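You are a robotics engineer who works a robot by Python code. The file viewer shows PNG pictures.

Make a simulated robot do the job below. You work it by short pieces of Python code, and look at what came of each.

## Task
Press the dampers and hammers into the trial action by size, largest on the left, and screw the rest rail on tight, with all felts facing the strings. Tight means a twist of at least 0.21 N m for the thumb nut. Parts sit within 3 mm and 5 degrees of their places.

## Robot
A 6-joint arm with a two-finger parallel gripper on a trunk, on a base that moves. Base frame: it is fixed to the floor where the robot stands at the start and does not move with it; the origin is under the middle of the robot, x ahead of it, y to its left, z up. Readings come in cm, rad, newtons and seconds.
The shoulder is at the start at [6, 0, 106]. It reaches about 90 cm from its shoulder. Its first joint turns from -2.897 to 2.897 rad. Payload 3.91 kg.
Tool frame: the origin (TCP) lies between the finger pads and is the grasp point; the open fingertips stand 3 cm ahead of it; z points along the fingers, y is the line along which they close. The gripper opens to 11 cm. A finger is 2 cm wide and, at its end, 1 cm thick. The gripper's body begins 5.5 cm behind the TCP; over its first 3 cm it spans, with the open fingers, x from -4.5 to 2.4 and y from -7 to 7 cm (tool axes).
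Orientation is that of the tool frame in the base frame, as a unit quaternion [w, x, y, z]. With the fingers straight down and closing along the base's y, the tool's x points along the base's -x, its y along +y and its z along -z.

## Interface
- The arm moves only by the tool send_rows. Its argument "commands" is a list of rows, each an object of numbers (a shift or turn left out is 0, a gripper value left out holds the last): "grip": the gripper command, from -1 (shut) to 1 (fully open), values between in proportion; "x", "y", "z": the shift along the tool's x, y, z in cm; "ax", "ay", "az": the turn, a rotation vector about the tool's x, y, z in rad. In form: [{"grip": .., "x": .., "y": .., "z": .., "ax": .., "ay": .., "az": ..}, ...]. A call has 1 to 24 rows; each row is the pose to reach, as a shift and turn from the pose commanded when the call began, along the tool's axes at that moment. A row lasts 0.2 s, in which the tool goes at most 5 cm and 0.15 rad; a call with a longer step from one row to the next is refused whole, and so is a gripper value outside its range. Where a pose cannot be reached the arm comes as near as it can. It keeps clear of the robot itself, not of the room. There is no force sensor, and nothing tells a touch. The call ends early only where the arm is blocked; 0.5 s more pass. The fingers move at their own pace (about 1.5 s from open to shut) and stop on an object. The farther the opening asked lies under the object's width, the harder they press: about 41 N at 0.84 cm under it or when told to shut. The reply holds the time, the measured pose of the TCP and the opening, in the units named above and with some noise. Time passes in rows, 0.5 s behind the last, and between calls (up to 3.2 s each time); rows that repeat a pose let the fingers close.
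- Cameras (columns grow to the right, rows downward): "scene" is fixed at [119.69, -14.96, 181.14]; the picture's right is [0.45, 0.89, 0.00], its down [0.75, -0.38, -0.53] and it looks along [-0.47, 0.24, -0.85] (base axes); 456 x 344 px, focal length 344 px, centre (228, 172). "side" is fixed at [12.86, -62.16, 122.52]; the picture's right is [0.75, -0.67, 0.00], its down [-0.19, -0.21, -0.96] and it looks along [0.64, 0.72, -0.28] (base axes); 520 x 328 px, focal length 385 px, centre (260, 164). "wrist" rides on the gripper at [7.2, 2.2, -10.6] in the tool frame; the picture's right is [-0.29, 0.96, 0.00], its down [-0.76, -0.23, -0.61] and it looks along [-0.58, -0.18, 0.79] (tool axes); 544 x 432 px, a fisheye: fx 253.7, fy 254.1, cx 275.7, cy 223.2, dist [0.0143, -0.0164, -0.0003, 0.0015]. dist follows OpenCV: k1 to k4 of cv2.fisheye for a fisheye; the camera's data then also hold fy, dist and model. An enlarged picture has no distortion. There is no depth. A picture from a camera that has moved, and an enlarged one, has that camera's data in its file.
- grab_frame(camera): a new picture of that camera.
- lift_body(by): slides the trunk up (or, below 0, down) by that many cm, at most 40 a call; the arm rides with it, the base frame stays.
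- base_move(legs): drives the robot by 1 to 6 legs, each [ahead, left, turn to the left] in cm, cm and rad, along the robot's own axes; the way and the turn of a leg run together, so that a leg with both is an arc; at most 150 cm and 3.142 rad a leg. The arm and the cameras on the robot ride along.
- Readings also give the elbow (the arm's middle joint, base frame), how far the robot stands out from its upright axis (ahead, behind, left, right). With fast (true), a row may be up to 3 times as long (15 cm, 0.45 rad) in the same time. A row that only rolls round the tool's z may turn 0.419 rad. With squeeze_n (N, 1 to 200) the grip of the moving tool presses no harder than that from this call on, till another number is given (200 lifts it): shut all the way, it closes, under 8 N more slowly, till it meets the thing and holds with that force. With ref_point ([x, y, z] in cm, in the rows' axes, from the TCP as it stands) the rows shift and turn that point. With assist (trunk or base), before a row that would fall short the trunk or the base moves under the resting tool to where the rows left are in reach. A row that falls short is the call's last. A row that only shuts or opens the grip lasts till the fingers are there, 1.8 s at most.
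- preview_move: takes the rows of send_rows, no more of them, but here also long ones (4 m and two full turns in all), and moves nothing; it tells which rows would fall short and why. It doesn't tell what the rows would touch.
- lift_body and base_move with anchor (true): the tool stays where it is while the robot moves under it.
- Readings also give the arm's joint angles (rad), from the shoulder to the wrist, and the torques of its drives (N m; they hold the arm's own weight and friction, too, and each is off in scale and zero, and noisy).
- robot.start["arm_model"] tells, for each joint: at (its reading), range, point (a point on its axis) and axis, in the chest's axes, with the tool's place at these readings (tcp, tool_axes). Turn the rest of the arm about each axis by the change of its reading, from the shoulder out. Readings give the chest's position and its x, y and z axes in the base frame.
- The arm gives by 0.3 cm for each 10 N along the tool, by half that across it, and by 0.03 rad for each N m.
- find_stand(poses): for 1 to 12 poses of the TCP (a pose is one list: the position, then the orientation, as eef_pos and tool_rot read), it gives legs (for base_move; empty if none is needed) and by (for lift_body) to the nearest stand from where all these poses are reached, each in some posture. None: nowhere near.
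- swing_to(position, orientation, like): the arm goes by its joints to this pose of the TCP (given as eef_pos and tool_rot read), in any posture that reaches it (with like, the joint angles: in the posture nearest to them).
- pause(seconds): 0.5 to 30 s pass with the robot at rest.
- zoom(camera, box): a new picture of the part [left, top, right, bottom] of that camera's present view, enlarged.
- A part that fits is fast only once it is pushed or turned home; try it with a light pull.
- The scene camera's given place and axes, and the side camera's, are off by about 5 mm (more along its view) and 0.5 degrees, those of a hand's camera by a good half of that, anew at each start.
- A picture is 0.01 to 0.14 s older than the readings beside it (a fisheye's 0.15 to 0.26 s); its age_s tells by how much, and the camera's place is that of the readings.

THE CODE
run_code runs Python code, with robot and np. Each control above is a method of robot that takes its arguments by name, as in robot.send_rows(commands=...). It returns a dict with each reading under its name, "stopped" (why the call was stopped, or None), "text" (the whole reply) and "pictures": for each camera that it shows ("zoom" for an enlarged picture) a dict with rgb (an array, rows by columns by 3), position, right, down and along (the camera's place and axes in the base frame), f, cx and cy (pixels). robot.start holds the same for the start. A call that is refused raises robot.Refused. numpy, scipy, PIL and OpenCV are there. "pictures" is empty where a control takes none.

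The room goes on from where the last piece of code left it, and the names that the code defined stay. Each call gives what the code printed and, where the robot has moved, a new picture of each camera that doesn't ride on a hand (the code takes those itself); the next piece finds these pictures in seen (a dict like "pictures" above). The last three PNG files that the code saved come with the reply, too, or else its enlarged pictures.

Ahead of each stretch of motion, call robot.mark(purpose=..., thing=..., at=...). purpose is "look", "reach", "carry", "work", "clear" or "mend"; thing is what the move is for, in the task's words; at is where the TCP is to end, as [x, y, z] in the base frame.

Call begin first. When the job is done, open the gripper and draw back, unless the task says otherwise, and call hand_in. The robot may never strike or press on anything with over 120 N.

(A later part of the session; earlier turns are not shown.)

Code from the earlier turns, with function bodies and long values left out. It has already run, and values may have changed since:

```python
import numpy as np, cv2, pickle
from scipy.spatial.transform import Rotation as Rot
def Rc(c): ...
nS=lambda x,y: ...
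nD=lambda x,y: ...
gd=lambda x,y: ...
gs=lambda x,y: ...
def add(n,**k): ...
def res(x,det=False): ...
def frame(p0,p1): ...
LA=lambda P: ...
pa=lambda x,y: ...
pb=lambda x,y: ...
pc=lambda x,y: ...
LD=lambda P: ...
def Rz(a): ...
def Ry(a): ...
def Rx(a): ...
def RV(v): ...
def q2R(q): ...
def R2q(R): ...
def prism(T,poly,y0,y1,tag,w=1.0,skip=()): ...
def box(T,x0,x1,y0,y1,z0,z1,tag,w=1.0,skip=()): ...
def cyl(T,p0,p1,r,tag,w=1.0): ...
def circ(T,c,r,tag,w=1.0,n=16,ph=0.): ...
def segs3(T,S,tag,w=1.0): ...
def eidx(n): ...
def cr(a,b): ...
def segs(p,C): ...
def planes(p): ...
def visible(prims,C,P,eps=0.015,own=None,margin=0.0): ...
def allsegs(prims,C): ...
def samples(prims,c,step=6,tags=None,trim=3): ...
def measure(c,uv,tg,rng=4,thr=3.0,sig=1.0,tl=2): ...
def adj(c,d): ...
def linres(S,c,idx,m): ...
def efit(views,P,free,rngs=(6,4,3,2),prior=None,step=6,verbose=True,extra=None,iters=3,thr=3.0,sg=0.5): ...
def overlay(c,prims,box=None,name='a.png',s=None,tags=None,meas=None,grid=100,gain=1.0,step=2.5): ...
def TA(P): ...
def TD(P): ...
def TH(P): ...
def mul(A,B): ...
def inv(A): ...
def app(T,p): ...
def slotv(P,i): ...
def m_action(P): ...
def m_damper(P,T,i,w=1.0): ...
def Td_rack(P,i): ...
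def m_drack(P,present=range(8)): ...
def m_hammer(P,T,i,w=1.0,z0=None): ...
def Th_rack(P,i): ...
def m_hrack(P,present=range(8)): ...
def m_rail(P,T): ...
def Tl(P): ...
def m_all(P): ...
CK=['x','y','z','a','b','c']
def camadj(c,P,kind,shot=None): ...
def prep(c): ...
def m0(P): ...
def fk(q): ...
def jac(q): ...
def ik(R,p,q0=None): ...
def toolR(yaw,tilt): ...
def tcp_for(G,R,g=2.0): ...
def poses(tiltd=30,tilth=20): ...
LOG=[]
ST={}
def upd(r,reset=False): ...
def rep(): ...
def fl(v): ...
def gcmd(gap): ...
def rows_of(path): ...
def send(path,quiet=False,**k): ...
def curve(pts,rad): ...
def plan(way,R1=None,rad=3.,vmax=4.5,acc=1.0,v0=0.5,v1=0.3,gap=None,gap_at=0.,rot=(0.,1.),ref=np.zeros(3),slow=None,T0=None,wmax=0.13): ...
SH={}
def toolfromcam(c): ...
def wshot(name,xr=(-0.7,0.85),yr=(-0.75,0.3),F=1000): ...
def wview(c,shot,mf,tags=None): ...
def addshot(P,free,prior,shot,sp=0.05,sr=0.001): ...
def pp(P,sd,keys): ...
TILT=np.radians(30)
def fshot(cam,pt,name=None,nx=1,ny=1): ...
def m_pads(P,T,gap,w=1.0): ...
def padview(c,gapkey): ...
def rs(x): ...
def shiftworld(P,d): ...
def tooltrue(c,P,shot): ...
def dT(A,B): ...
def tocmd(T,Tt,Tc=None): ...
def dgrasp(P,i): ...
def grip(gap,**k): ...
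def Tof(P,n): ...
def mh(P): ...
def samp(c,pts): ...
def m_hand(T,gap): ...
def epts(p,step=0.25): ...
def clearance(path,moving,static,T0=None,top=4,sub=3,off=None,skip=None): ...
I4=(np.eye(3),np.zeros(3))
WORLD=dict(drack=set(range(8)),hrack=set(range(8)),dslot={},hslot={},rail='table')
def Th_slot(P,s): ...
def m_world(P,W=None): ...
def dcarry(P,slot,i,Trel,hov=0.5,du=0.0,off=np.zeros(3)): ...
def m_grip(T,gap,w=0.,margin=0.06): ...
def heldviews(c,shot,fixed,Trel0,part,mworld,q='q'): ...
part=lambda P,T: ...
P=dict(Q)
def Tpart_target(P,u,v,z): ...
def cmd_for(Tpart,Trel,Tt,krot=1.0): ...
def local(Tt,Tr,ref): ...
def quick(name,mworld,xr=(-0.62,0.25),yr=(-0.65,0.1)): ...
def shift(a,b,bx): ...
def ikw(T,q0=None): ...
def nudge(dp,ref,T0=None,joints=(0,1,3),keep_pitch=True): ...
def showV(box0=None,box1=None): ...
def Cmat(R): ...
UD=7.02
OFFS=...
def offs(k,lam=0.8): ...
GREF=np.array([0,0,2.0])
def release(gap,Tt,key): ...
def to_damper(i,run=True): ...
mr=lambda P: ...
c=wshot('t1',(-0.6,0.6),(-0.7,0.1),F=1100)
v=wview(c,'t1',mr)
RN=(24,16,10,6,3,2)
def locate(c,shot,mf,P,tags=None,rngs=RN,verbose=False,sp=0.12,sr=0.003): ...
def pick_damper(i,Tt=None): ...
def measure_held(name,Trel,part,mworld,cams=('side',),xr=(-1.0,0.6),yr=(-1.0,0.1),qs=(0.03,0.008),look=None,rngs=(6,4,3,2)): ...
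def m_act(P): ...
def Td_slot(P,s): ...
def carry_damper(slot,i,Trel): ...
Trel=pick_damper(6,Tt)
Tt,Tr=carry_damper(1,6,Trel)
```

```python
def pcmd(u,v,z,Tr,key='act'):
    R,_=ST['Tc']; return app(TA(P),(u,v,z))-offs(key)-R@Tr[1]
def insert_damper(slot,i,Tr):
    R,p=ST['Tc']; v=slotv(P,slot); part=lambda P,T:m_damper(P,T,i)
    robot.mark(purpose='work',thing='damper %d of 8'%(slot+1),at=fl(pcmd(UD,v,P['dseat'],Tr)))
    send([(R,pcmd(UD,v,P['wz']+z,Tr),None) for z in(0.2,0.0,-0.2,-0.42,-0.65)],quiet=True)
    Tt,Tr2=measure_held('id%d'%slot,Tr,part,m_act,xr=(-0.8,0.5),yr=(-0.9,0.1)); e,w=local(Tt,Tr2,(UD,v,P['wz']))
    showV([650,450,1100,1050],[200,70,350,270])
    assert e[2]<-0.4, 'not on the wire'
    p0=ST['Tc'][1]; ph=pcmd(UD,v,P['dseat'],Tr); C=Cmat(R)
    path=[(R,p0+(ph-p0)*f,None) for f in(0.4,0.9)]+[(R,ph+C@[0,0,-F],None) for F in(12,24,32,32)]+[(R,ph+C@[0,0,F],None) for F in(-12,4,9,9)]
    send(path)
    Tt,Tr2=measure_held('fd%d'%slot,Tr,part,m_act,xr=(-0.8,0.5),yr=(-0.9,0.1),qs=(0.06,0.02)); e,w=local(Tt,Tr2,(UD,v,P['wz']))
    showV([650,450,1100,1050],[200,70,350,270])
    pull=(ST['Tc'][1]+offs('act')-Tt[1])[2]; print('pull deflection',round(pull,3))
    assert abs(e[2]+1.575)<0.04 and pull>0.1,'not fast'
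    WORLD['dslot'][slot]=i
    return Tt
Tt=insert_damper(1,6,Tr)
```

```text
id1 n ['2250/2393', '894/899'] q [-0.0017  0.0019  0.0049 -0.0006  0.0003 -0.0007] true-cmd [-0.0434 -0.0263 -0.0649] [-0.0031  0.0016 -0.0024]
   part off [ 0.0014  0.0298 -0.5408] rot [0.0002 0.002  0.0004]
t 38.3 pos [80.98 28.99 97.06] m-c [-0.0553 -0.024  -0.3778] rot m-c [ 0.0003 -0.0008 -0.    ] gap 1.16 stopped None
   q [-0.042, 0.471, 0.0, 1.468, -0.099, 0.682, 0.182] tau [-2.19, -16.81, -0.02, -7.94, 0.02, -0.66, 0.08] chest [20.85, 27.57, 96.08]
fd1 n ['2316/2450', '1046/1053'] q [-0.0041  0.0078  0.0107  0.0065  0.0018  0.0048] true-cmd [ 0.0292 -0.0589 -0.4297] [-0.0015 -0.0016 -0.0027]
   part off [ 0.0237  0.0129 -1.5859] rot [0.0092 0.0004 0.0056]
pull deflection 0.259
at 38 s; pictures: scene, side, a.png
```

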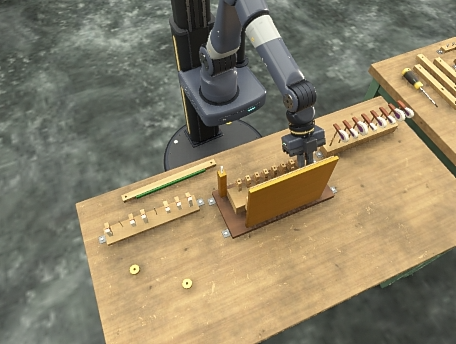

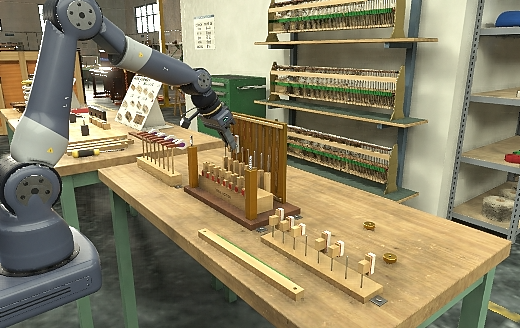

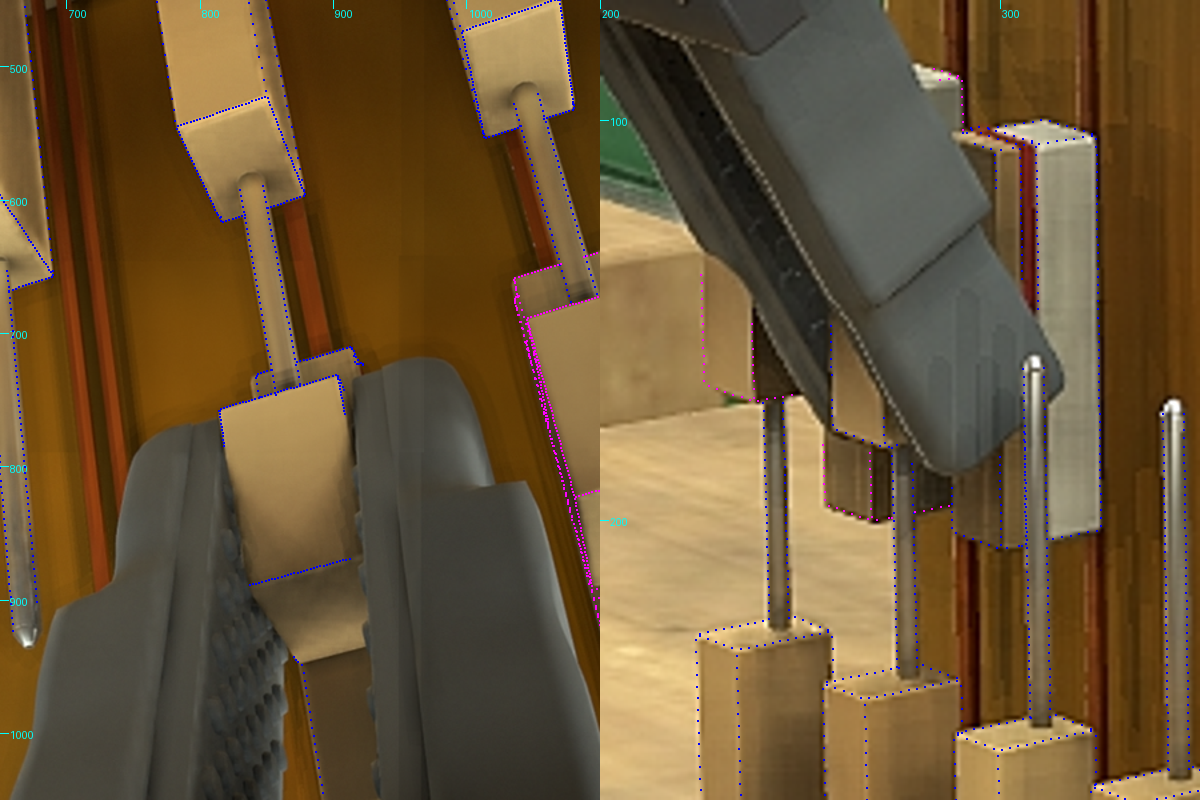

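```python
def let_go(Tt,thing,gap=2.0,key='act'):
    robot.mark(purpose='clear',thing=thing,at=fl(ST['Tc'][1]-5*ST['Tc'][0][:,2])); release(gap,Tt,key); print('gap',ST['gap']); assert ST['gap']>gap-0.25
let_go(Tt,'damper 2 of 8')
OFFS['rack'].append(np.array([0.,-0.08,-0.13]))
to_damper(0); Trel=pick_damper(0); Tt,Tr=carry_damper(2,0,Trel)
```

```text
gap 2.05
clear: fing/d6red 0.33@0, fing/d6blk 0.33@0, fing/d6felt 0.36@0, fing/d6wood 0.37@0, fing/d0blk 0.40@16
19
t 43.8 pos [68.2  -3.4  87.29] m-c [ 0.0794  0.1299 -0.096 ] rot m-c [-0.0025 -0.0003  0.0006] gap 2.55 stopped None
   q [0.77, 0.611, 0.0, 1.587, 0.538, 0.625, -1.089] tau [-0.66, -17.77, -0.08, -5.81, 0.16, -0.23, 0.08] chest [20.83, 27.42, 96.11]
pd0 found 894/933 true-cmd [-0.1011 -0.0367 -0.1919] [-0.0039  0.0009  0.0022]
grasp err (array([ 0.0076,  0.1095, -0.098 ]), array([-0.0039,  0.0009,  0.0022]))
gap 1.14
pd0b found 594/613 true-cmd [-0.076  -0.0313 -0.1768] [-0.0059  0.0007  0.0002]
q [ 0.0202  0.026  -0.0089 -0.0078 -0.0092 -0.0005] Trel [ 0.6922 -0.0001  2.7857] [-0.0017 -0.0098 -0.0021]
clear: d0felt/strings 0.22@16, fing/wire2 0.47@17, d0blk/wire2 0.60@17, fing/d6blk 0.81@17, fing/d6red 0.81@17, fing/d6felt 0.84@16, fing/d6wood 0.85@17
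t 48.7 pos [80.82 26.13 99.17] m-c [-0.1373  0.1151 -0.0239] rot m-c [-0.004   0.0021 -0.0012] gap 1.13 stopped None
   q [0.023, 0.449, 0.0, 1.433, -0.045, 0.747, 0.079] tau [-0.22, -15.51, 0.49, -7.49, -0.15, -0.39, 0.06] chest [20.91, 27.61, 96.06]
hd2 n ['3076/3316', '758/759'] q [ 0.0194  0.0009 -0.0032  0.0032  0.0019  0.0011] true-cmd [-0.0396  0.1293 -0.2506] [-0.0045  0.0016 -0.0006]
   part off [-0.0136  0.1819  0.3655] rot [-0.0014  0.0032  0.0005]
at 49 s; pictures: scene, side, b.png, a.png
```

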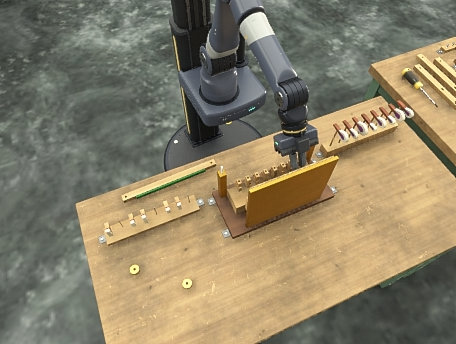

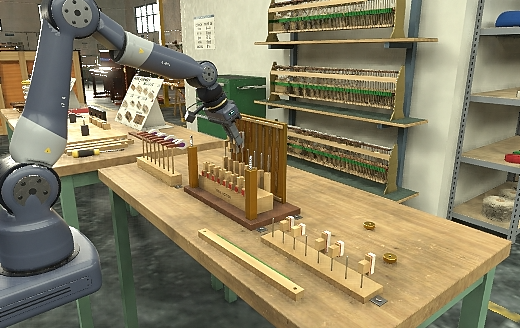

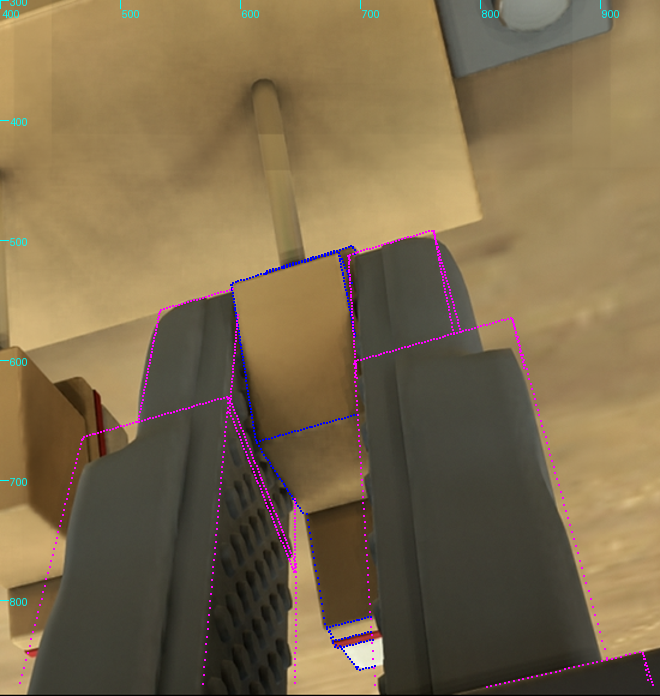

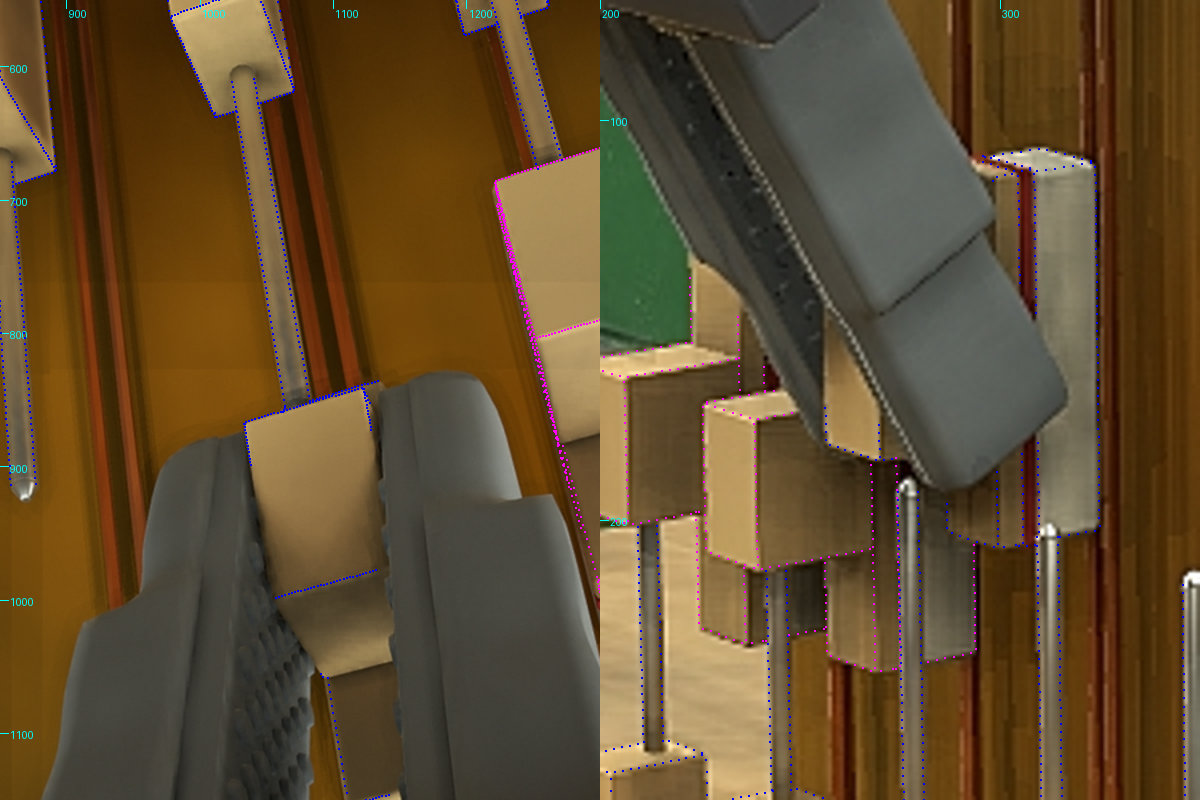

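```python
OFFS['act'].append(OFFS['act'][-1]); print(offs('act'))
Tt=insert_damper(2,0,Tr)
```

```text
[-0.0469  0.0238 -0.2069]
id2 n ['2440/2614', '882/889'] q [-0.0018  0.0023  0.0058  0.0004  0.003  -0.0009] true-cmd [ 0.0132 -0.0067 -0.1441] [-0.0031  0.0013 -0.0002]
   part off [ 0.0572 -0.033  -0.5822] rot [0.0004 0.006  0.    ]
t 52.2 pos [80.91 26.01 97.44] m-c [ 0.0059  0.0809 -0.0061] rot m-c [-0.004   0.0021 -0.0012] gap 1.13 stopped None
   q [0.026, 0.468, 0.0, 1.463, -0.045, 0.7, 0.075] tau [-0.94, -15.44, 0.35, -7.22, -0.24, -0.2, 0.05] chest [20.93, 27.6, 96.06]
fd2 n ['2467/2665', '954/966'] q [-0.0504  0.0059  0.0313 -0.0018  0.0238 -0.011 ] true-cmd [ 0.0212  0.0091 -0.372 ] [-0.0029 -0.0024  0.0001]
   part off [-0.0321 -0.0118 -1.4694] rot [-0.0013  0.023  -0.0099]
pull deflection 0.165
Traceback (most recent call last):
  File "code46", line 3, in <module>
    Tt=insert_damper(2,0,Tr)
  File "code44", line 17, in insert_damper
    assert abs(e[2]+1.575)<0.04 and pull>0.1,'not fast'
           ^^^^^^^^^^^^^^^^^^^^^^^^^^^^^^^^^
AssertionError: not fast
at 52 s; pictures: scene, side, a.png
```

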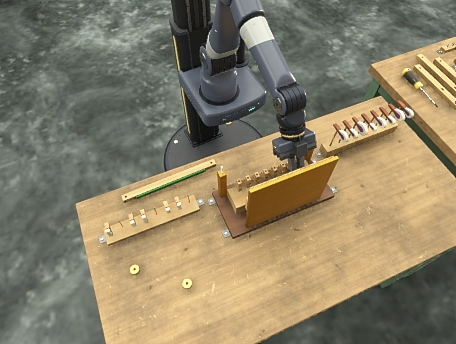

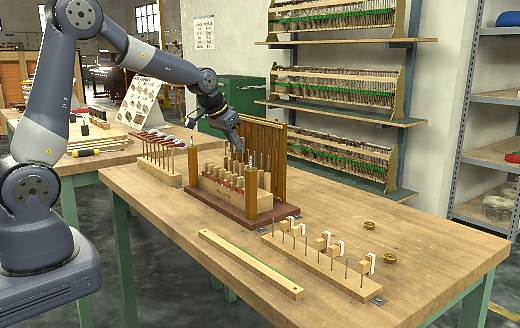

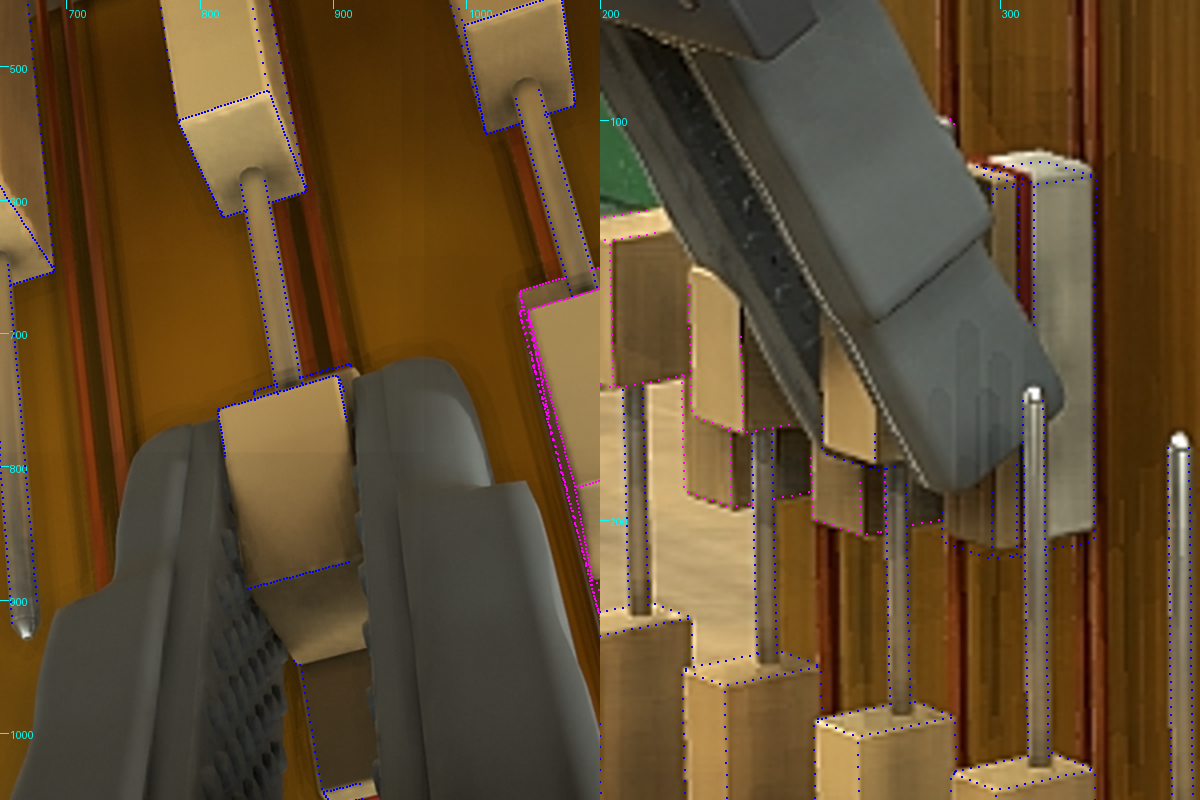

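```python
slot,i=2,0; R,p0=ST['Tc']; v=slotv(P,slot); part=lambda P,T:m_damper(P,T,i)
ph=pcmd(UD,v,P['dseat'],Tr); C=Cmat(R)
robot.mark(purpose='mend',thing='damper 3 of 8',at=fl(ph))
send([(R,ph+C@[0,0,-F],None) for F in(5,20,35,48,50,50)])
Tt,Tr2=measure_held('fd2b',Tr,part,m_act,xr=(-0.8,0.5),yr=(-0.9,0.1),qs=(0.06,0.02)); e,w=local(Tt,Tr2,(UD,v,P['wz']))
showV([650,450,1100,1050],[200,70,350,270])
```

```text
t 53.4 pos [81.05 26.01 97.06] m-c [-0.232   0.107   1.1701] rot m-c [-0.0065 -0.0143 -0.0017] gap 1.13 stopped None
   q [0.026, 0.476, 0.0, 1.47, -0.047, 0.67, 0.077] tau [-0.31, -0.63, 0.07, 1.05, -0.11, 0.75, 0.07] chest [20.58, 27.6, 96.01]
fd2b n ['2422/2629', '995/1001'] q [-0.0048  0.0051  0.0073  0.002   0.0014 -0.0001] true-cmd [-0.3061  0.0769  1.0136] [-0.0053 -0.0133 -0.0003]
   part off [ 0.0915  0.0277 -1.655 ] rot [ 0.0008 -0.0103  0.0007]
at 53 s; pictures: scene, side, a.png
```

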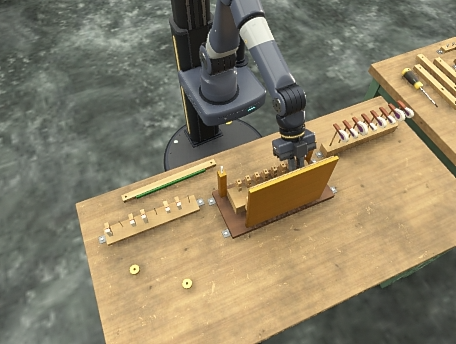

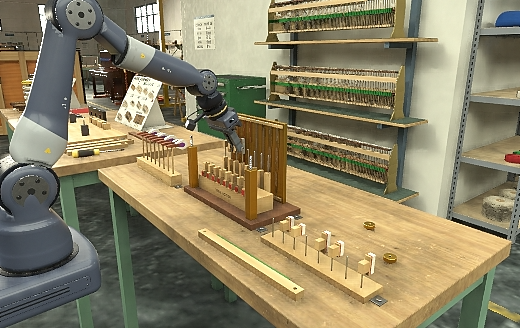

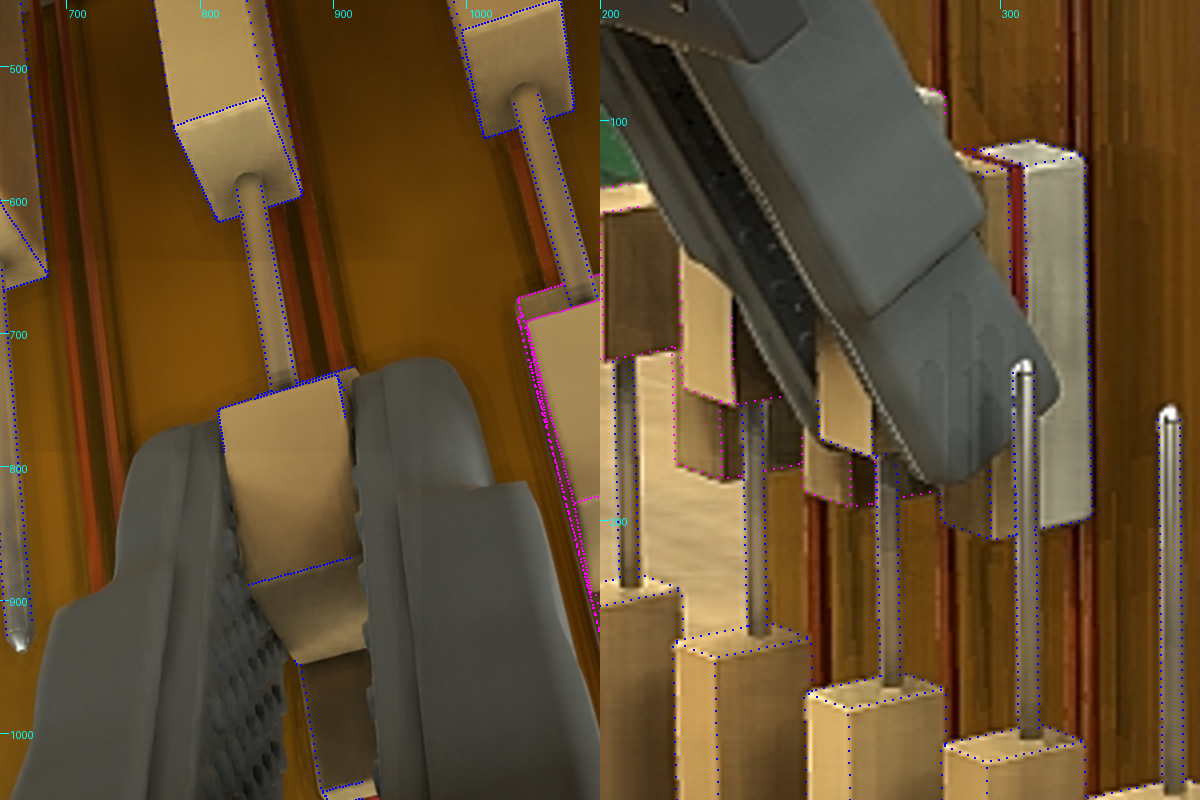

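```python
send([(R,ph+C@[0,0,F],None) for F in(-30,-10,3,9,9,9)])
Tt,Tr2=measure_held('fd2c',Tr,part,m_act,xr=(-0.8,0.5),yr=(-0.9,0.1),qs=(0.06,0.02)); e,w=local(Tt,Tr2,(UD,v,P['wz']))
showV([650,450,1100,1050],[200,70,350,270])
```

```text
t 54.9 pos [80.93 26.03 97.26] m-c [ 0.0259  0.1009 -0.1861] rot m-c [-0.0042 -0.0022 -0.0013] gap 1.13 stopped None
   q [0.026, 0.468, 0.0, 1.464, -0.045, 0.695, 0.077] tau [-0.63, -16.66, 0.16, -6.62, -0.21, -0.12, 0.06] chest [20.92, 27.5, 95.99]
fd2c n ['2487/2673', '972/982'] q [-0.0463  0.0034  0.0349 -0.002   0.027  -0.0098] true-cmd [ 0.012   0.0432 -0.3348] [-0.0041  0.0012 -0.0004]
   part off [-0.049   0.015  -1.4312] rot [-0.0029  0.0298 -0.0091]
at 55 s; pictures: scene, side, a.png
```

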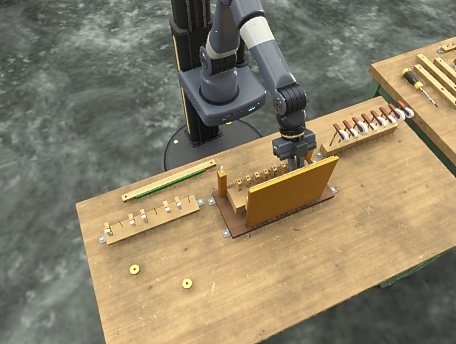

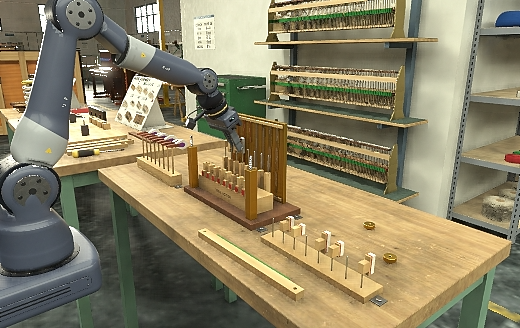

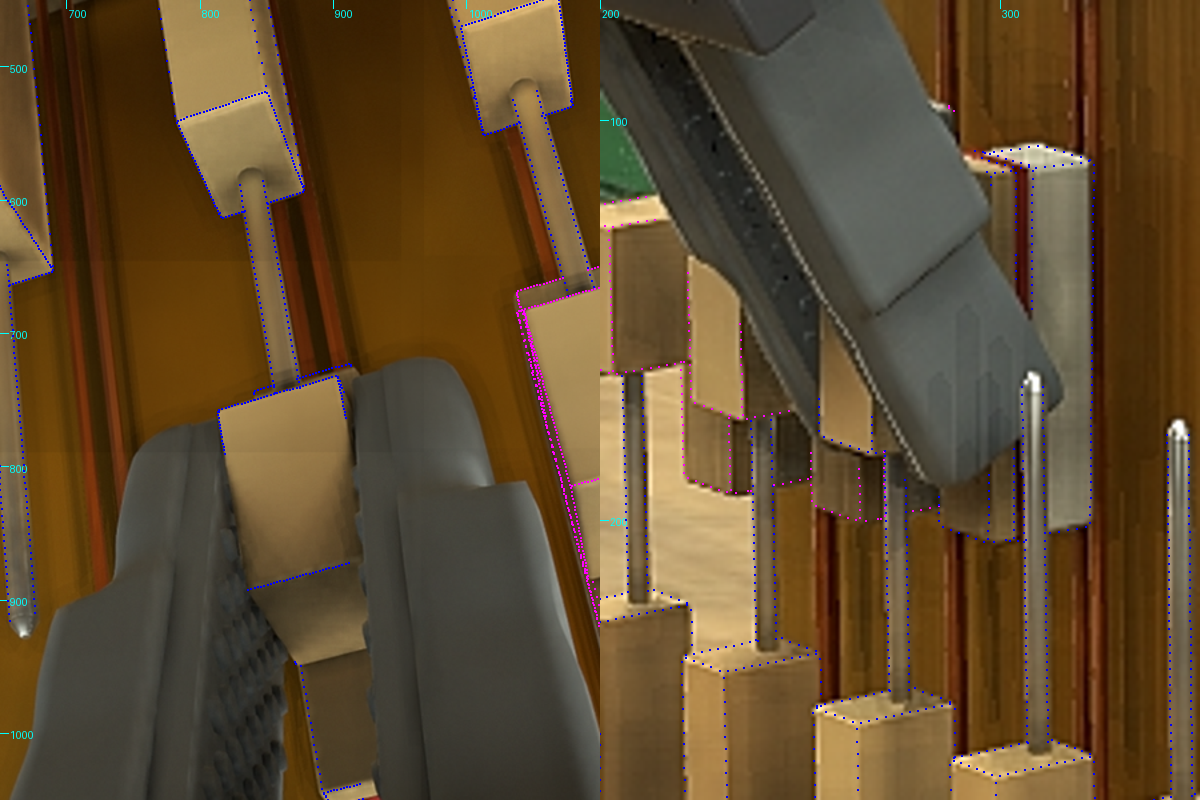

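```python
c=SH['fd2c']; f=SH['fd2cside']
print('held part shift',[shift(SH['id2'],SH[n],(800,730,920,960)) for n in('fd2','fd2b','fd2c')])
def fit_free(views_c,part,Tn,mworld,sp=0.08,sr=0.03,rngs=(6,4,3,2)):
    f0={}; 
    for k in CK: P['z'+k]=0.
    addshot(P,f0,{},'z',sp,sr)
    mf=lambda P:[dict(x,w=0) for x in mworld(P)]+part(P,mul(Tn,Tof(P,'z')))
    V=[(cf,mf,None) for cf in views_c]
    Q,sd,M=efit(V,P,f0,rngs=rngs,step=4,verbose=False); print('   ',np.array([Q[k] for k in f0]),'sd',np.array([sd[k] for k in f0]).round(3),[len(m[0]) for m in M])
    return Q,V
ch=SH['hd2']; fh=SH['hd2side']; Th=tooltrue(ch,P,'hd2')
for s_,i_ in((0,3),(1,6)):
    o_=1-s_; io=(3,6)[o_]
    mw=lambda P:m_action(P)+m_damper(P,Td_slot(P,o_),io)+m_grip(Th,1.13)+m_damper(P,mul(Th,Tr),0)
    Q,V=fit_free([lambda P:camadj(ch,P,'wr','hd2'),lambda P:camadj(fh,P,'sd')],lambda P,T:m_damper(P,T,i_),Td_slot(P,s_),mw)
for l in LOG[-16:]: print(l['t'],l['joint torques'],l['finger_gap'])
overlay(camadj(ch,P,'wr','hd2'),V[0][1](Q),[900,350,1760,1150],'a.png')
```

```text
held part shift [array([ 0.04, -0.05], dtype=float32), array([-0.2 ,  0.09], dtype=float32), array([-0.18,  0.67], dtype=float32)]
    [ 0.0178 -0.0028 -0.0054 -0.0012 -0.0053  0.0032] sd [0.006 0.002 0.004 0.001 0.002 0.001] [507, 58]
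    [ 0.0137  0.0127 -0.0101  0.0004 -0.0063  0.0107] sd [0.006 0.002 0.004 0.001 0.002 0.001] [418, 59]
21.2 [-0.02, -6.1, 0.03, -1.54, -0.31, 0.08, 0.04] 1.16
22.1 [0.16, -17.46, 0.19, -9.49, -0.65, -0.8, -0.05] 1.16
23.0 [-0.75, -15.81, 0.13, -7.66, -0.28, -0.35, 0.01] 2.07
28.5 [-0.76, -24.12, 0.04, -7.02, 0.33, -0.12, -0.01] 2.55
29.2 [-1.23, -24.61, 0.07, -6.11, 0.4, 0.13, 0.06] 1.17
34.9 [-0.72, -15.08, 0.03, -7.43, -0.23, -0.36, 0.04] 1.16
36.2 [-0.38, -15.44, 0.32, -7.11, -0.14, -0.41, 0.02] 1.16
38.3 [-2.19, -16.81, -0.02, -7.94, 0.02, -0.66, 0.08] 1.16
39.0 [-0.72, -15.68, 0.2, -7.61, -0.27, -0.37, 0.09] 2.05
43.8 [-0.66, -17.77, -0.08, -5.81, 0.16, -0.23, 0.08] 2.55
44.5 [-0.38, -16.85, 0.02, -4.49, 0.11, 0.2, -0.02] 1.14
48.7 [-0.22, -15.51, 0.49, -7.49, -0.15, -0.39, 0.06] 1.13
49.9 [0.4, -15.14, 0.34, -6.82, -0.36, -0.53, -0.05] 1.13
52.2 [-0.94, -15.44, 0.35, -7.22, -0.24, -0.2, 0.05] 1.13
53.4 [-0.31, -0.63, 0.07, 1.05, -0.11, 0.75, 0.07] 1.13
54.9 [-0.63, -16.66, 0.16, -6.62, -0.21, -0.12, 0.06] 1.13
at 55 s; pictures: a.png
```

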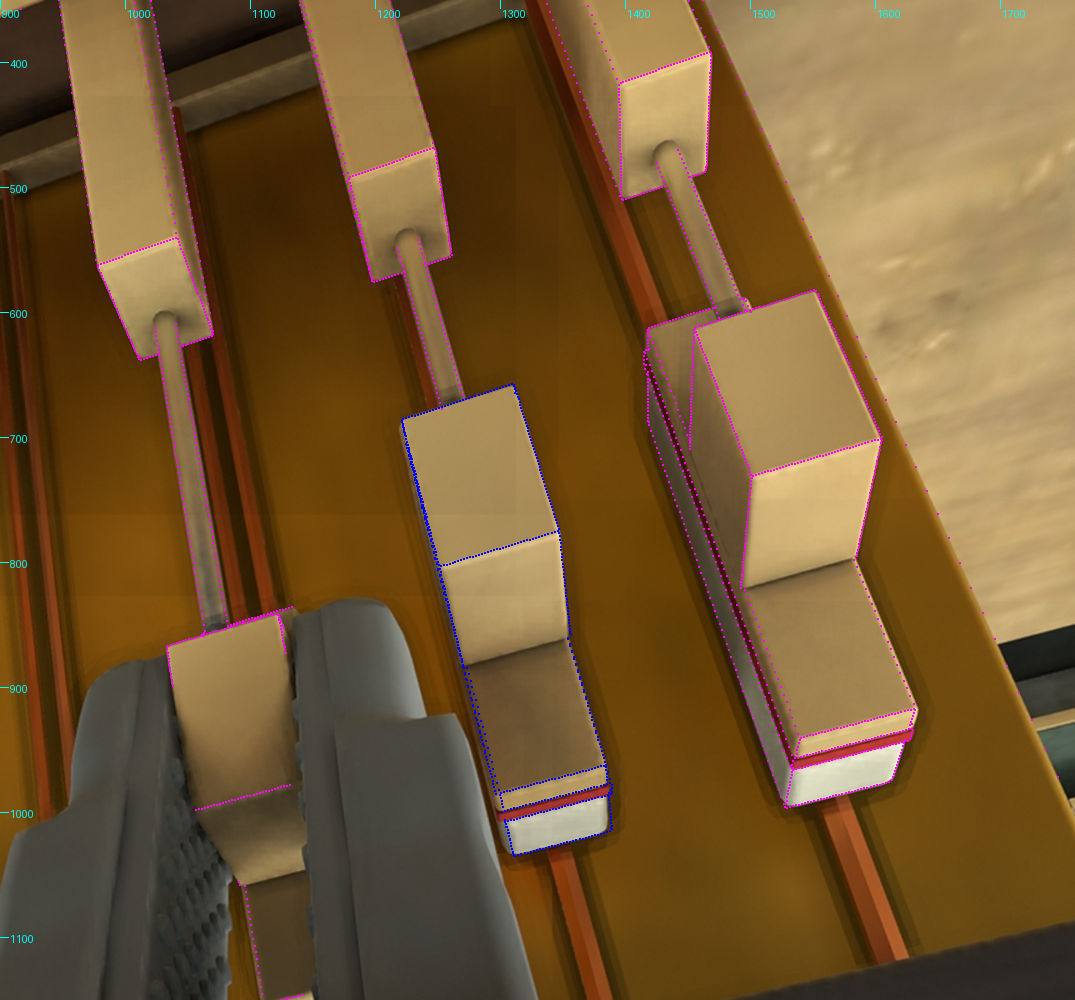

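```python
UD=7.04
def m_damper(P,T,i,w=1.0):
    L=P['dL%d'%i]/2; c=P['dh']/2; tg='d%d'%i
    return [box(T,P['d0'],P['d1'],-P['dv'],P['dv'],0,P['dh'],tg+'blk',w=w,skip=(1,5,9,10)),
            box(T,P['d1'],P['d2'],-P['dv2'],P['dv2'],c-L,c+L,tg+'wood',w=0.5*w,skip=(1,5,8,9,10)),
            box(T,P['d2'],P['d3'],-P['dv3'],P['dv3'],c-L-P['dl3'],c+L+P['dl3'],tg+'red',w=0.7*w),
            box(T,P['d3'],P['d4'],-P['dv4'],P['dv4'],c-L-P['dl4'],c+L+P['dl4'],tg+'felt',w=0.6*w,skip=(3,7,8,11))]
OFFS['act']+=[np.array([0.013,0.0,-0.17]),np.array([0.012,0.03,-0.2])]; print(offs('act'))
ph=pcmd(UD,v,P['dseat'],Tr)
send([(R,ph+[0,0,z],None) for z in(0.5,0.6,0.35,0.1,-0.15,-0.35,-0.5,-0.5,-0.5)])
Tt,Tr2=measure_held('fd2d',Tr,part,m_act,xr=(-0.8,0.5),yr=(-0.9,0.1),qs=(0.015,0.004)); e,w=local(Tt,Tr2,(UD,v,P['wz']))
showV([650,450,1100,1050],[200,70,350,270])
```

```text
[-0.0222  0.0208 -0.1985]
t 56.8 pos [81.13 26.   97.16] m-c [0.173  0.0733 0.4597] rot m-c [-0.0024 -0.0081 -0.0007] gap 1.13 stopped None
   q [0.028, 0.471, 0.0, 1.471, -0.042, 0.681, 0.073] tau [0.09, -10.54, 0.37, -3.51, -0.35, 0.54, 0.0] chest [20.76, 27.59, 96.08]
fd2d n ['2530/2662', '984/988'] q [ 0.0018  0.0025  0.0086 -0.0002  0.0011 -0.0008] true-cmd [-0.0516  0.0137  0.2577] [-0.002  -0.0067 -0.0003]
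   part off [-0.0082 -0.0111 -1.6047] rot [ 0.0014 -0.0038  0.    ]
at 57 s; pictures: scene, side, a.png
```

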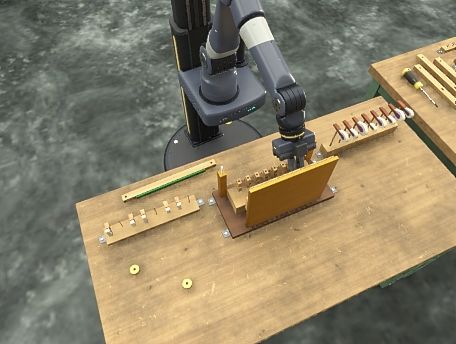

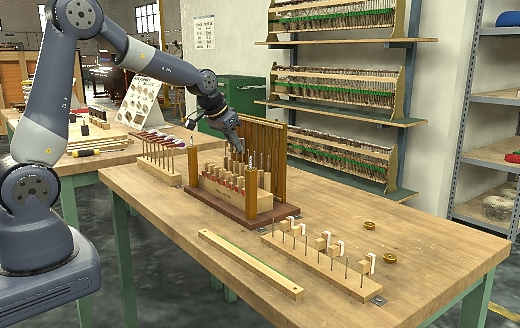

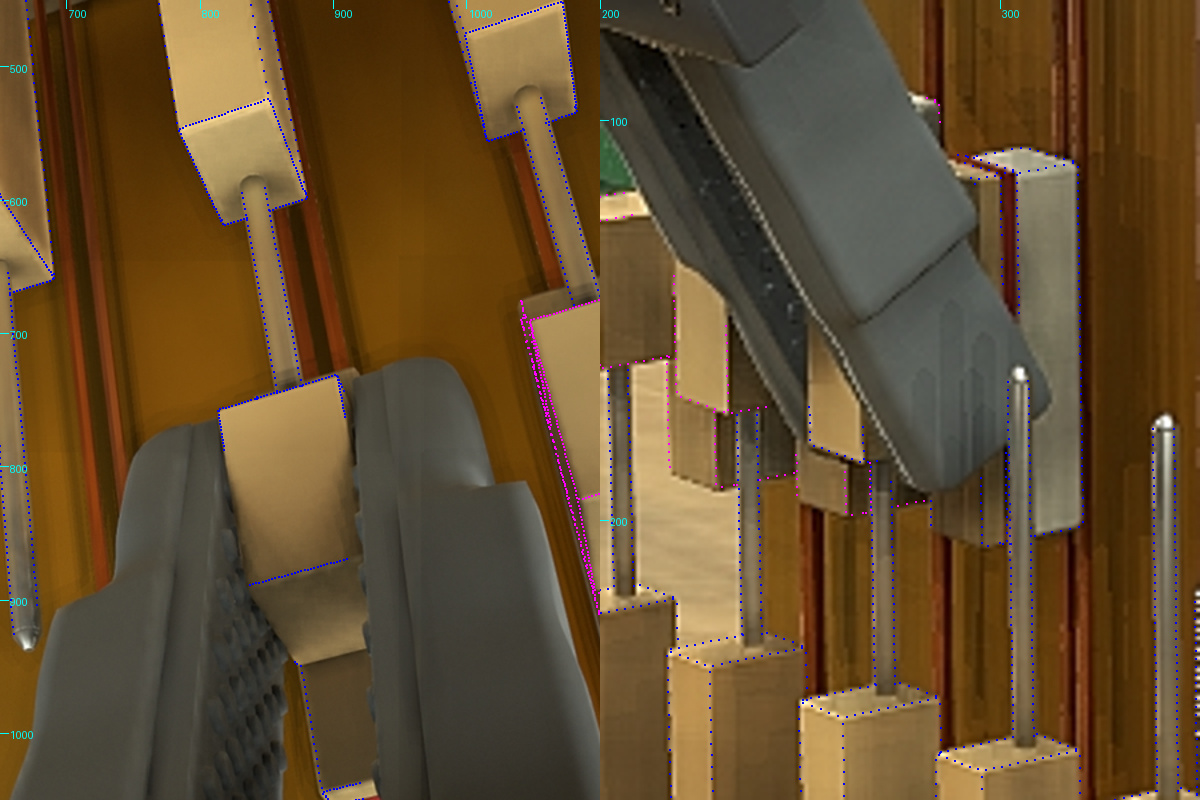

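```python
send([(R,ph+[0,0,z],None) for z in(-0.7,-0.9,-0.9,-0.9,-0.4,0.05,0.25,0.25,0.25)])
Tt,Tr2=measure_held('fd2e',Tr,part,m_act,xr=(-0.8,0.5),yr=(-0.9,0.1),qs=(0.015,0.004)); e,w=local(Tt,Tr2,(UD,v,P['wz']))
showV([650,450,1100,1050],[200,70,350,270])
```

```text
t 58.7 pos [81.16 26.   97.18] m-c [ 0.203   0.0733 -0.2703] rot m-c [-0.0029 -0.0061  0.0012] gap 1.13 stopped None
   q [0.03, 0.469, 0.0, 1.47, -0.04, 0.684, 0.072] tau [1.42, -16.99, 0.45, -8.28, -0.8, -0.28, 0.07] chest [20.92, 27.66, 96.03]
fd2e n ['2406/2649', '974/982'] q [ 0.0038  0.0038  0.0107  0.0008  0.0019 -0.0014] true-cmd [-0.0251  0.0253 -0.4806] [-0.0021 -0.0051  0.0003]
   part off [ 0.0152  0.0034 -1.5922] rot [ 0.0022 -0.0015 -0.    ]
at 59 s; pictures: scene, side, a.png
```

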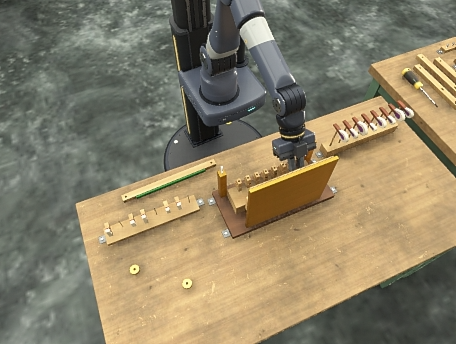

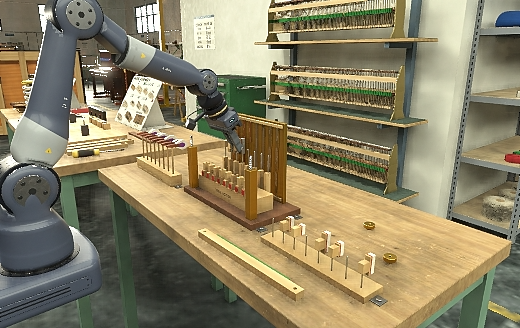

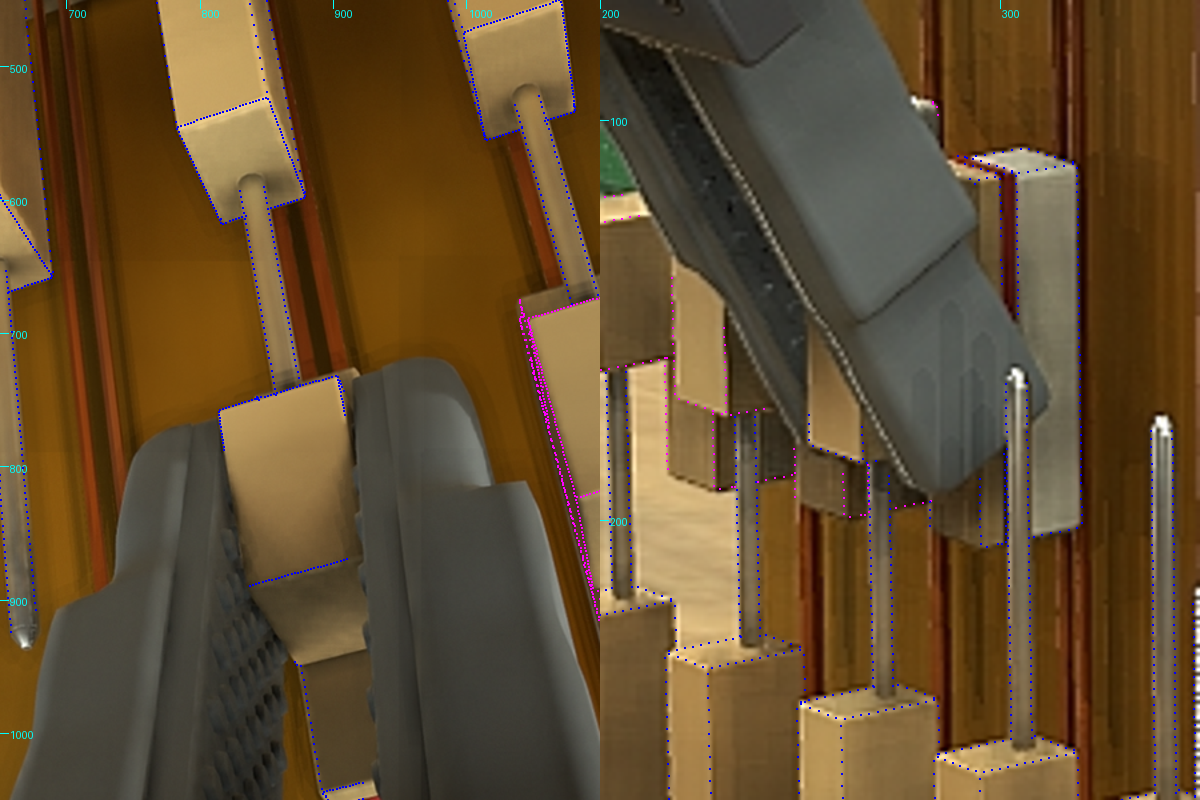

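```python
WORLD['dslot'][2]=0; P['dseat']=P['wz']-1.585
def Td_slot(P,s): return mul(TA(P),(np.eye(3),np.array([7.04,slotv(P,s),P['dseat']])))
def insert_damper(slot,i,Tr):
    R,p=ST['Tc']; v=slotv(P,slot); part=lambda P,T:m_damper(P,T,i); kw=dict(xr=(-0.8,0.5),yr=(-0.9,0.1),qs=(0.015,0.004))
    robot.mark(purpose='work',thing='damper %d of 8'%(slot+1),at=fl(pcmd(UD,v,P['dseat'],Tr)))
    send([(R,pcmd(UD,v,P['wz']+z,Tr),None) for z in(0.2,0.0,-0.2,-0.45,-0.7)],quiet=True)
    Tt,Tr2=measure_held('id%d'%slot,Tr,part,m_act,**kw); e,w=local(Tt,Tr2,(UD,v,P['wz']))
    showV([650,450,1100,1050],[200,70,350,270])
    assert e[2]<-0.4, 'not on the wire'
    o=Tt[1]-ST['Tc'][1]; o[2]=offs('act')[2]; OFFS['act'].append(o)
    p0=ST['Tc'][1]; ph=p0-TA(P)[0]@(e*[0.8,0.8,0]); ph[2]=pcmd(UD,v,P['dseat'],Tr)[2]
    send([(R,ph+[0,0,z],None) for z in(0.55,0.2,-0.1,-0.35,-0.6,-0.85,-0.85,-0.4,0.05,0.27,0.27)])
    Tt,Tr2=measure_held('fd%d'%slot,Tr,part,m_act,**kw); e,w=local(Tt,Tr2,(UD,v,P['wz']))
    showV([650,450,1100,1050],[200,70,350,270])
    pull=(ST['Tc'][1]+offs('act')-Tt[1])[2]; print('pull deflection',round(pull,3))
    assert abs(e[2]+1.585)<0.035 and pull>0.15,'not fast'
    WORLD['dslot'][slot]=i
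    return Tt
let_go(Tt,'damper 3 of 8')
to_damper(4); Trel=pick_damper(4); Tt,Tr=carry_damper(3,4,Trel)
```

```text
gap 2.03
clear: fing/d0red 0.27@0, fing/d0blk 0.27@0, fing/d0felt 0.30@0, fing/d0wood 0.30@0, fing/d4blk 0.40@19
20
t 63.9 pos [ 67.27 -17.91  87.4 ] m-c [ 0.0889  0.0252 -0.0126] rot m-c [-0.0024  0.0016  0.0006] gap 2.55 stopped None
   q [0.976, 0.845, 0.0, 1.161, 0.499, 0.881, -1.176] tau [0.01, -21.41, 0.33, -6.4, 0.34, -0.18, -0.03] chest [20.77, 27.61, 96.13]
pd4 found 1097/1162 true-cmd [-0.0209 -0.0664 -0.1704] [-0.0001  0.002   0.0027]
grasp err (array([ 0.0857,  0.0502, -0.0499]), array([-0.0001,  0.002 ,  0.0027]))
gap 1.16
pd4b found 844/870 true-cmd [-0.0832 -0.0854 -0.0958] [-0.0008  0.0013  0.0023]
q [ 0.0007  0.028   0.014  -0.     -0.0036  0.0065] Trel [0.7452 0.0022 2.852 ] [-0.0046 -0.0032 -0.0001]
clear: d4felt/strings 0.20@18, fing/wire3 0.47@19, d4blk/wire3 0.60@19, fing/d0red 0.80@19, fing/d0blk 0.81@19, fing/d0felt 0.84@19, fing/d0wood 0.84@19
t 68.9 pos [80.81 23.05 99.31] m-c [0.0645 0.1065 0.0092] rot m-c [0.0012 0.0041 0.0009] gap 1.16 stopped None
   q [0.096, 0.447, 0.0, 1.435, 0.012, 0.744, -0.028] tau [-0.34, -15.93, 0.27, -7.33, -0.03, -0.44, 0.03] chest [20.69, 27.68, 96.03]
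hd3 n ['3000/3170', '733/737'] q [-0.0146  0.0023  0.0129  0.0002  0.0143 -0.0041] true-cmd [0.0672 0.0421 0.0359] [ 0.0016  0.0043 -0.0003]
   part off [0.0309 0.0328 0.694 ] rot [ 0.0015  0.0186 -0.0044]
at 69 s; pictures: scene, side, b.png, a.png
```

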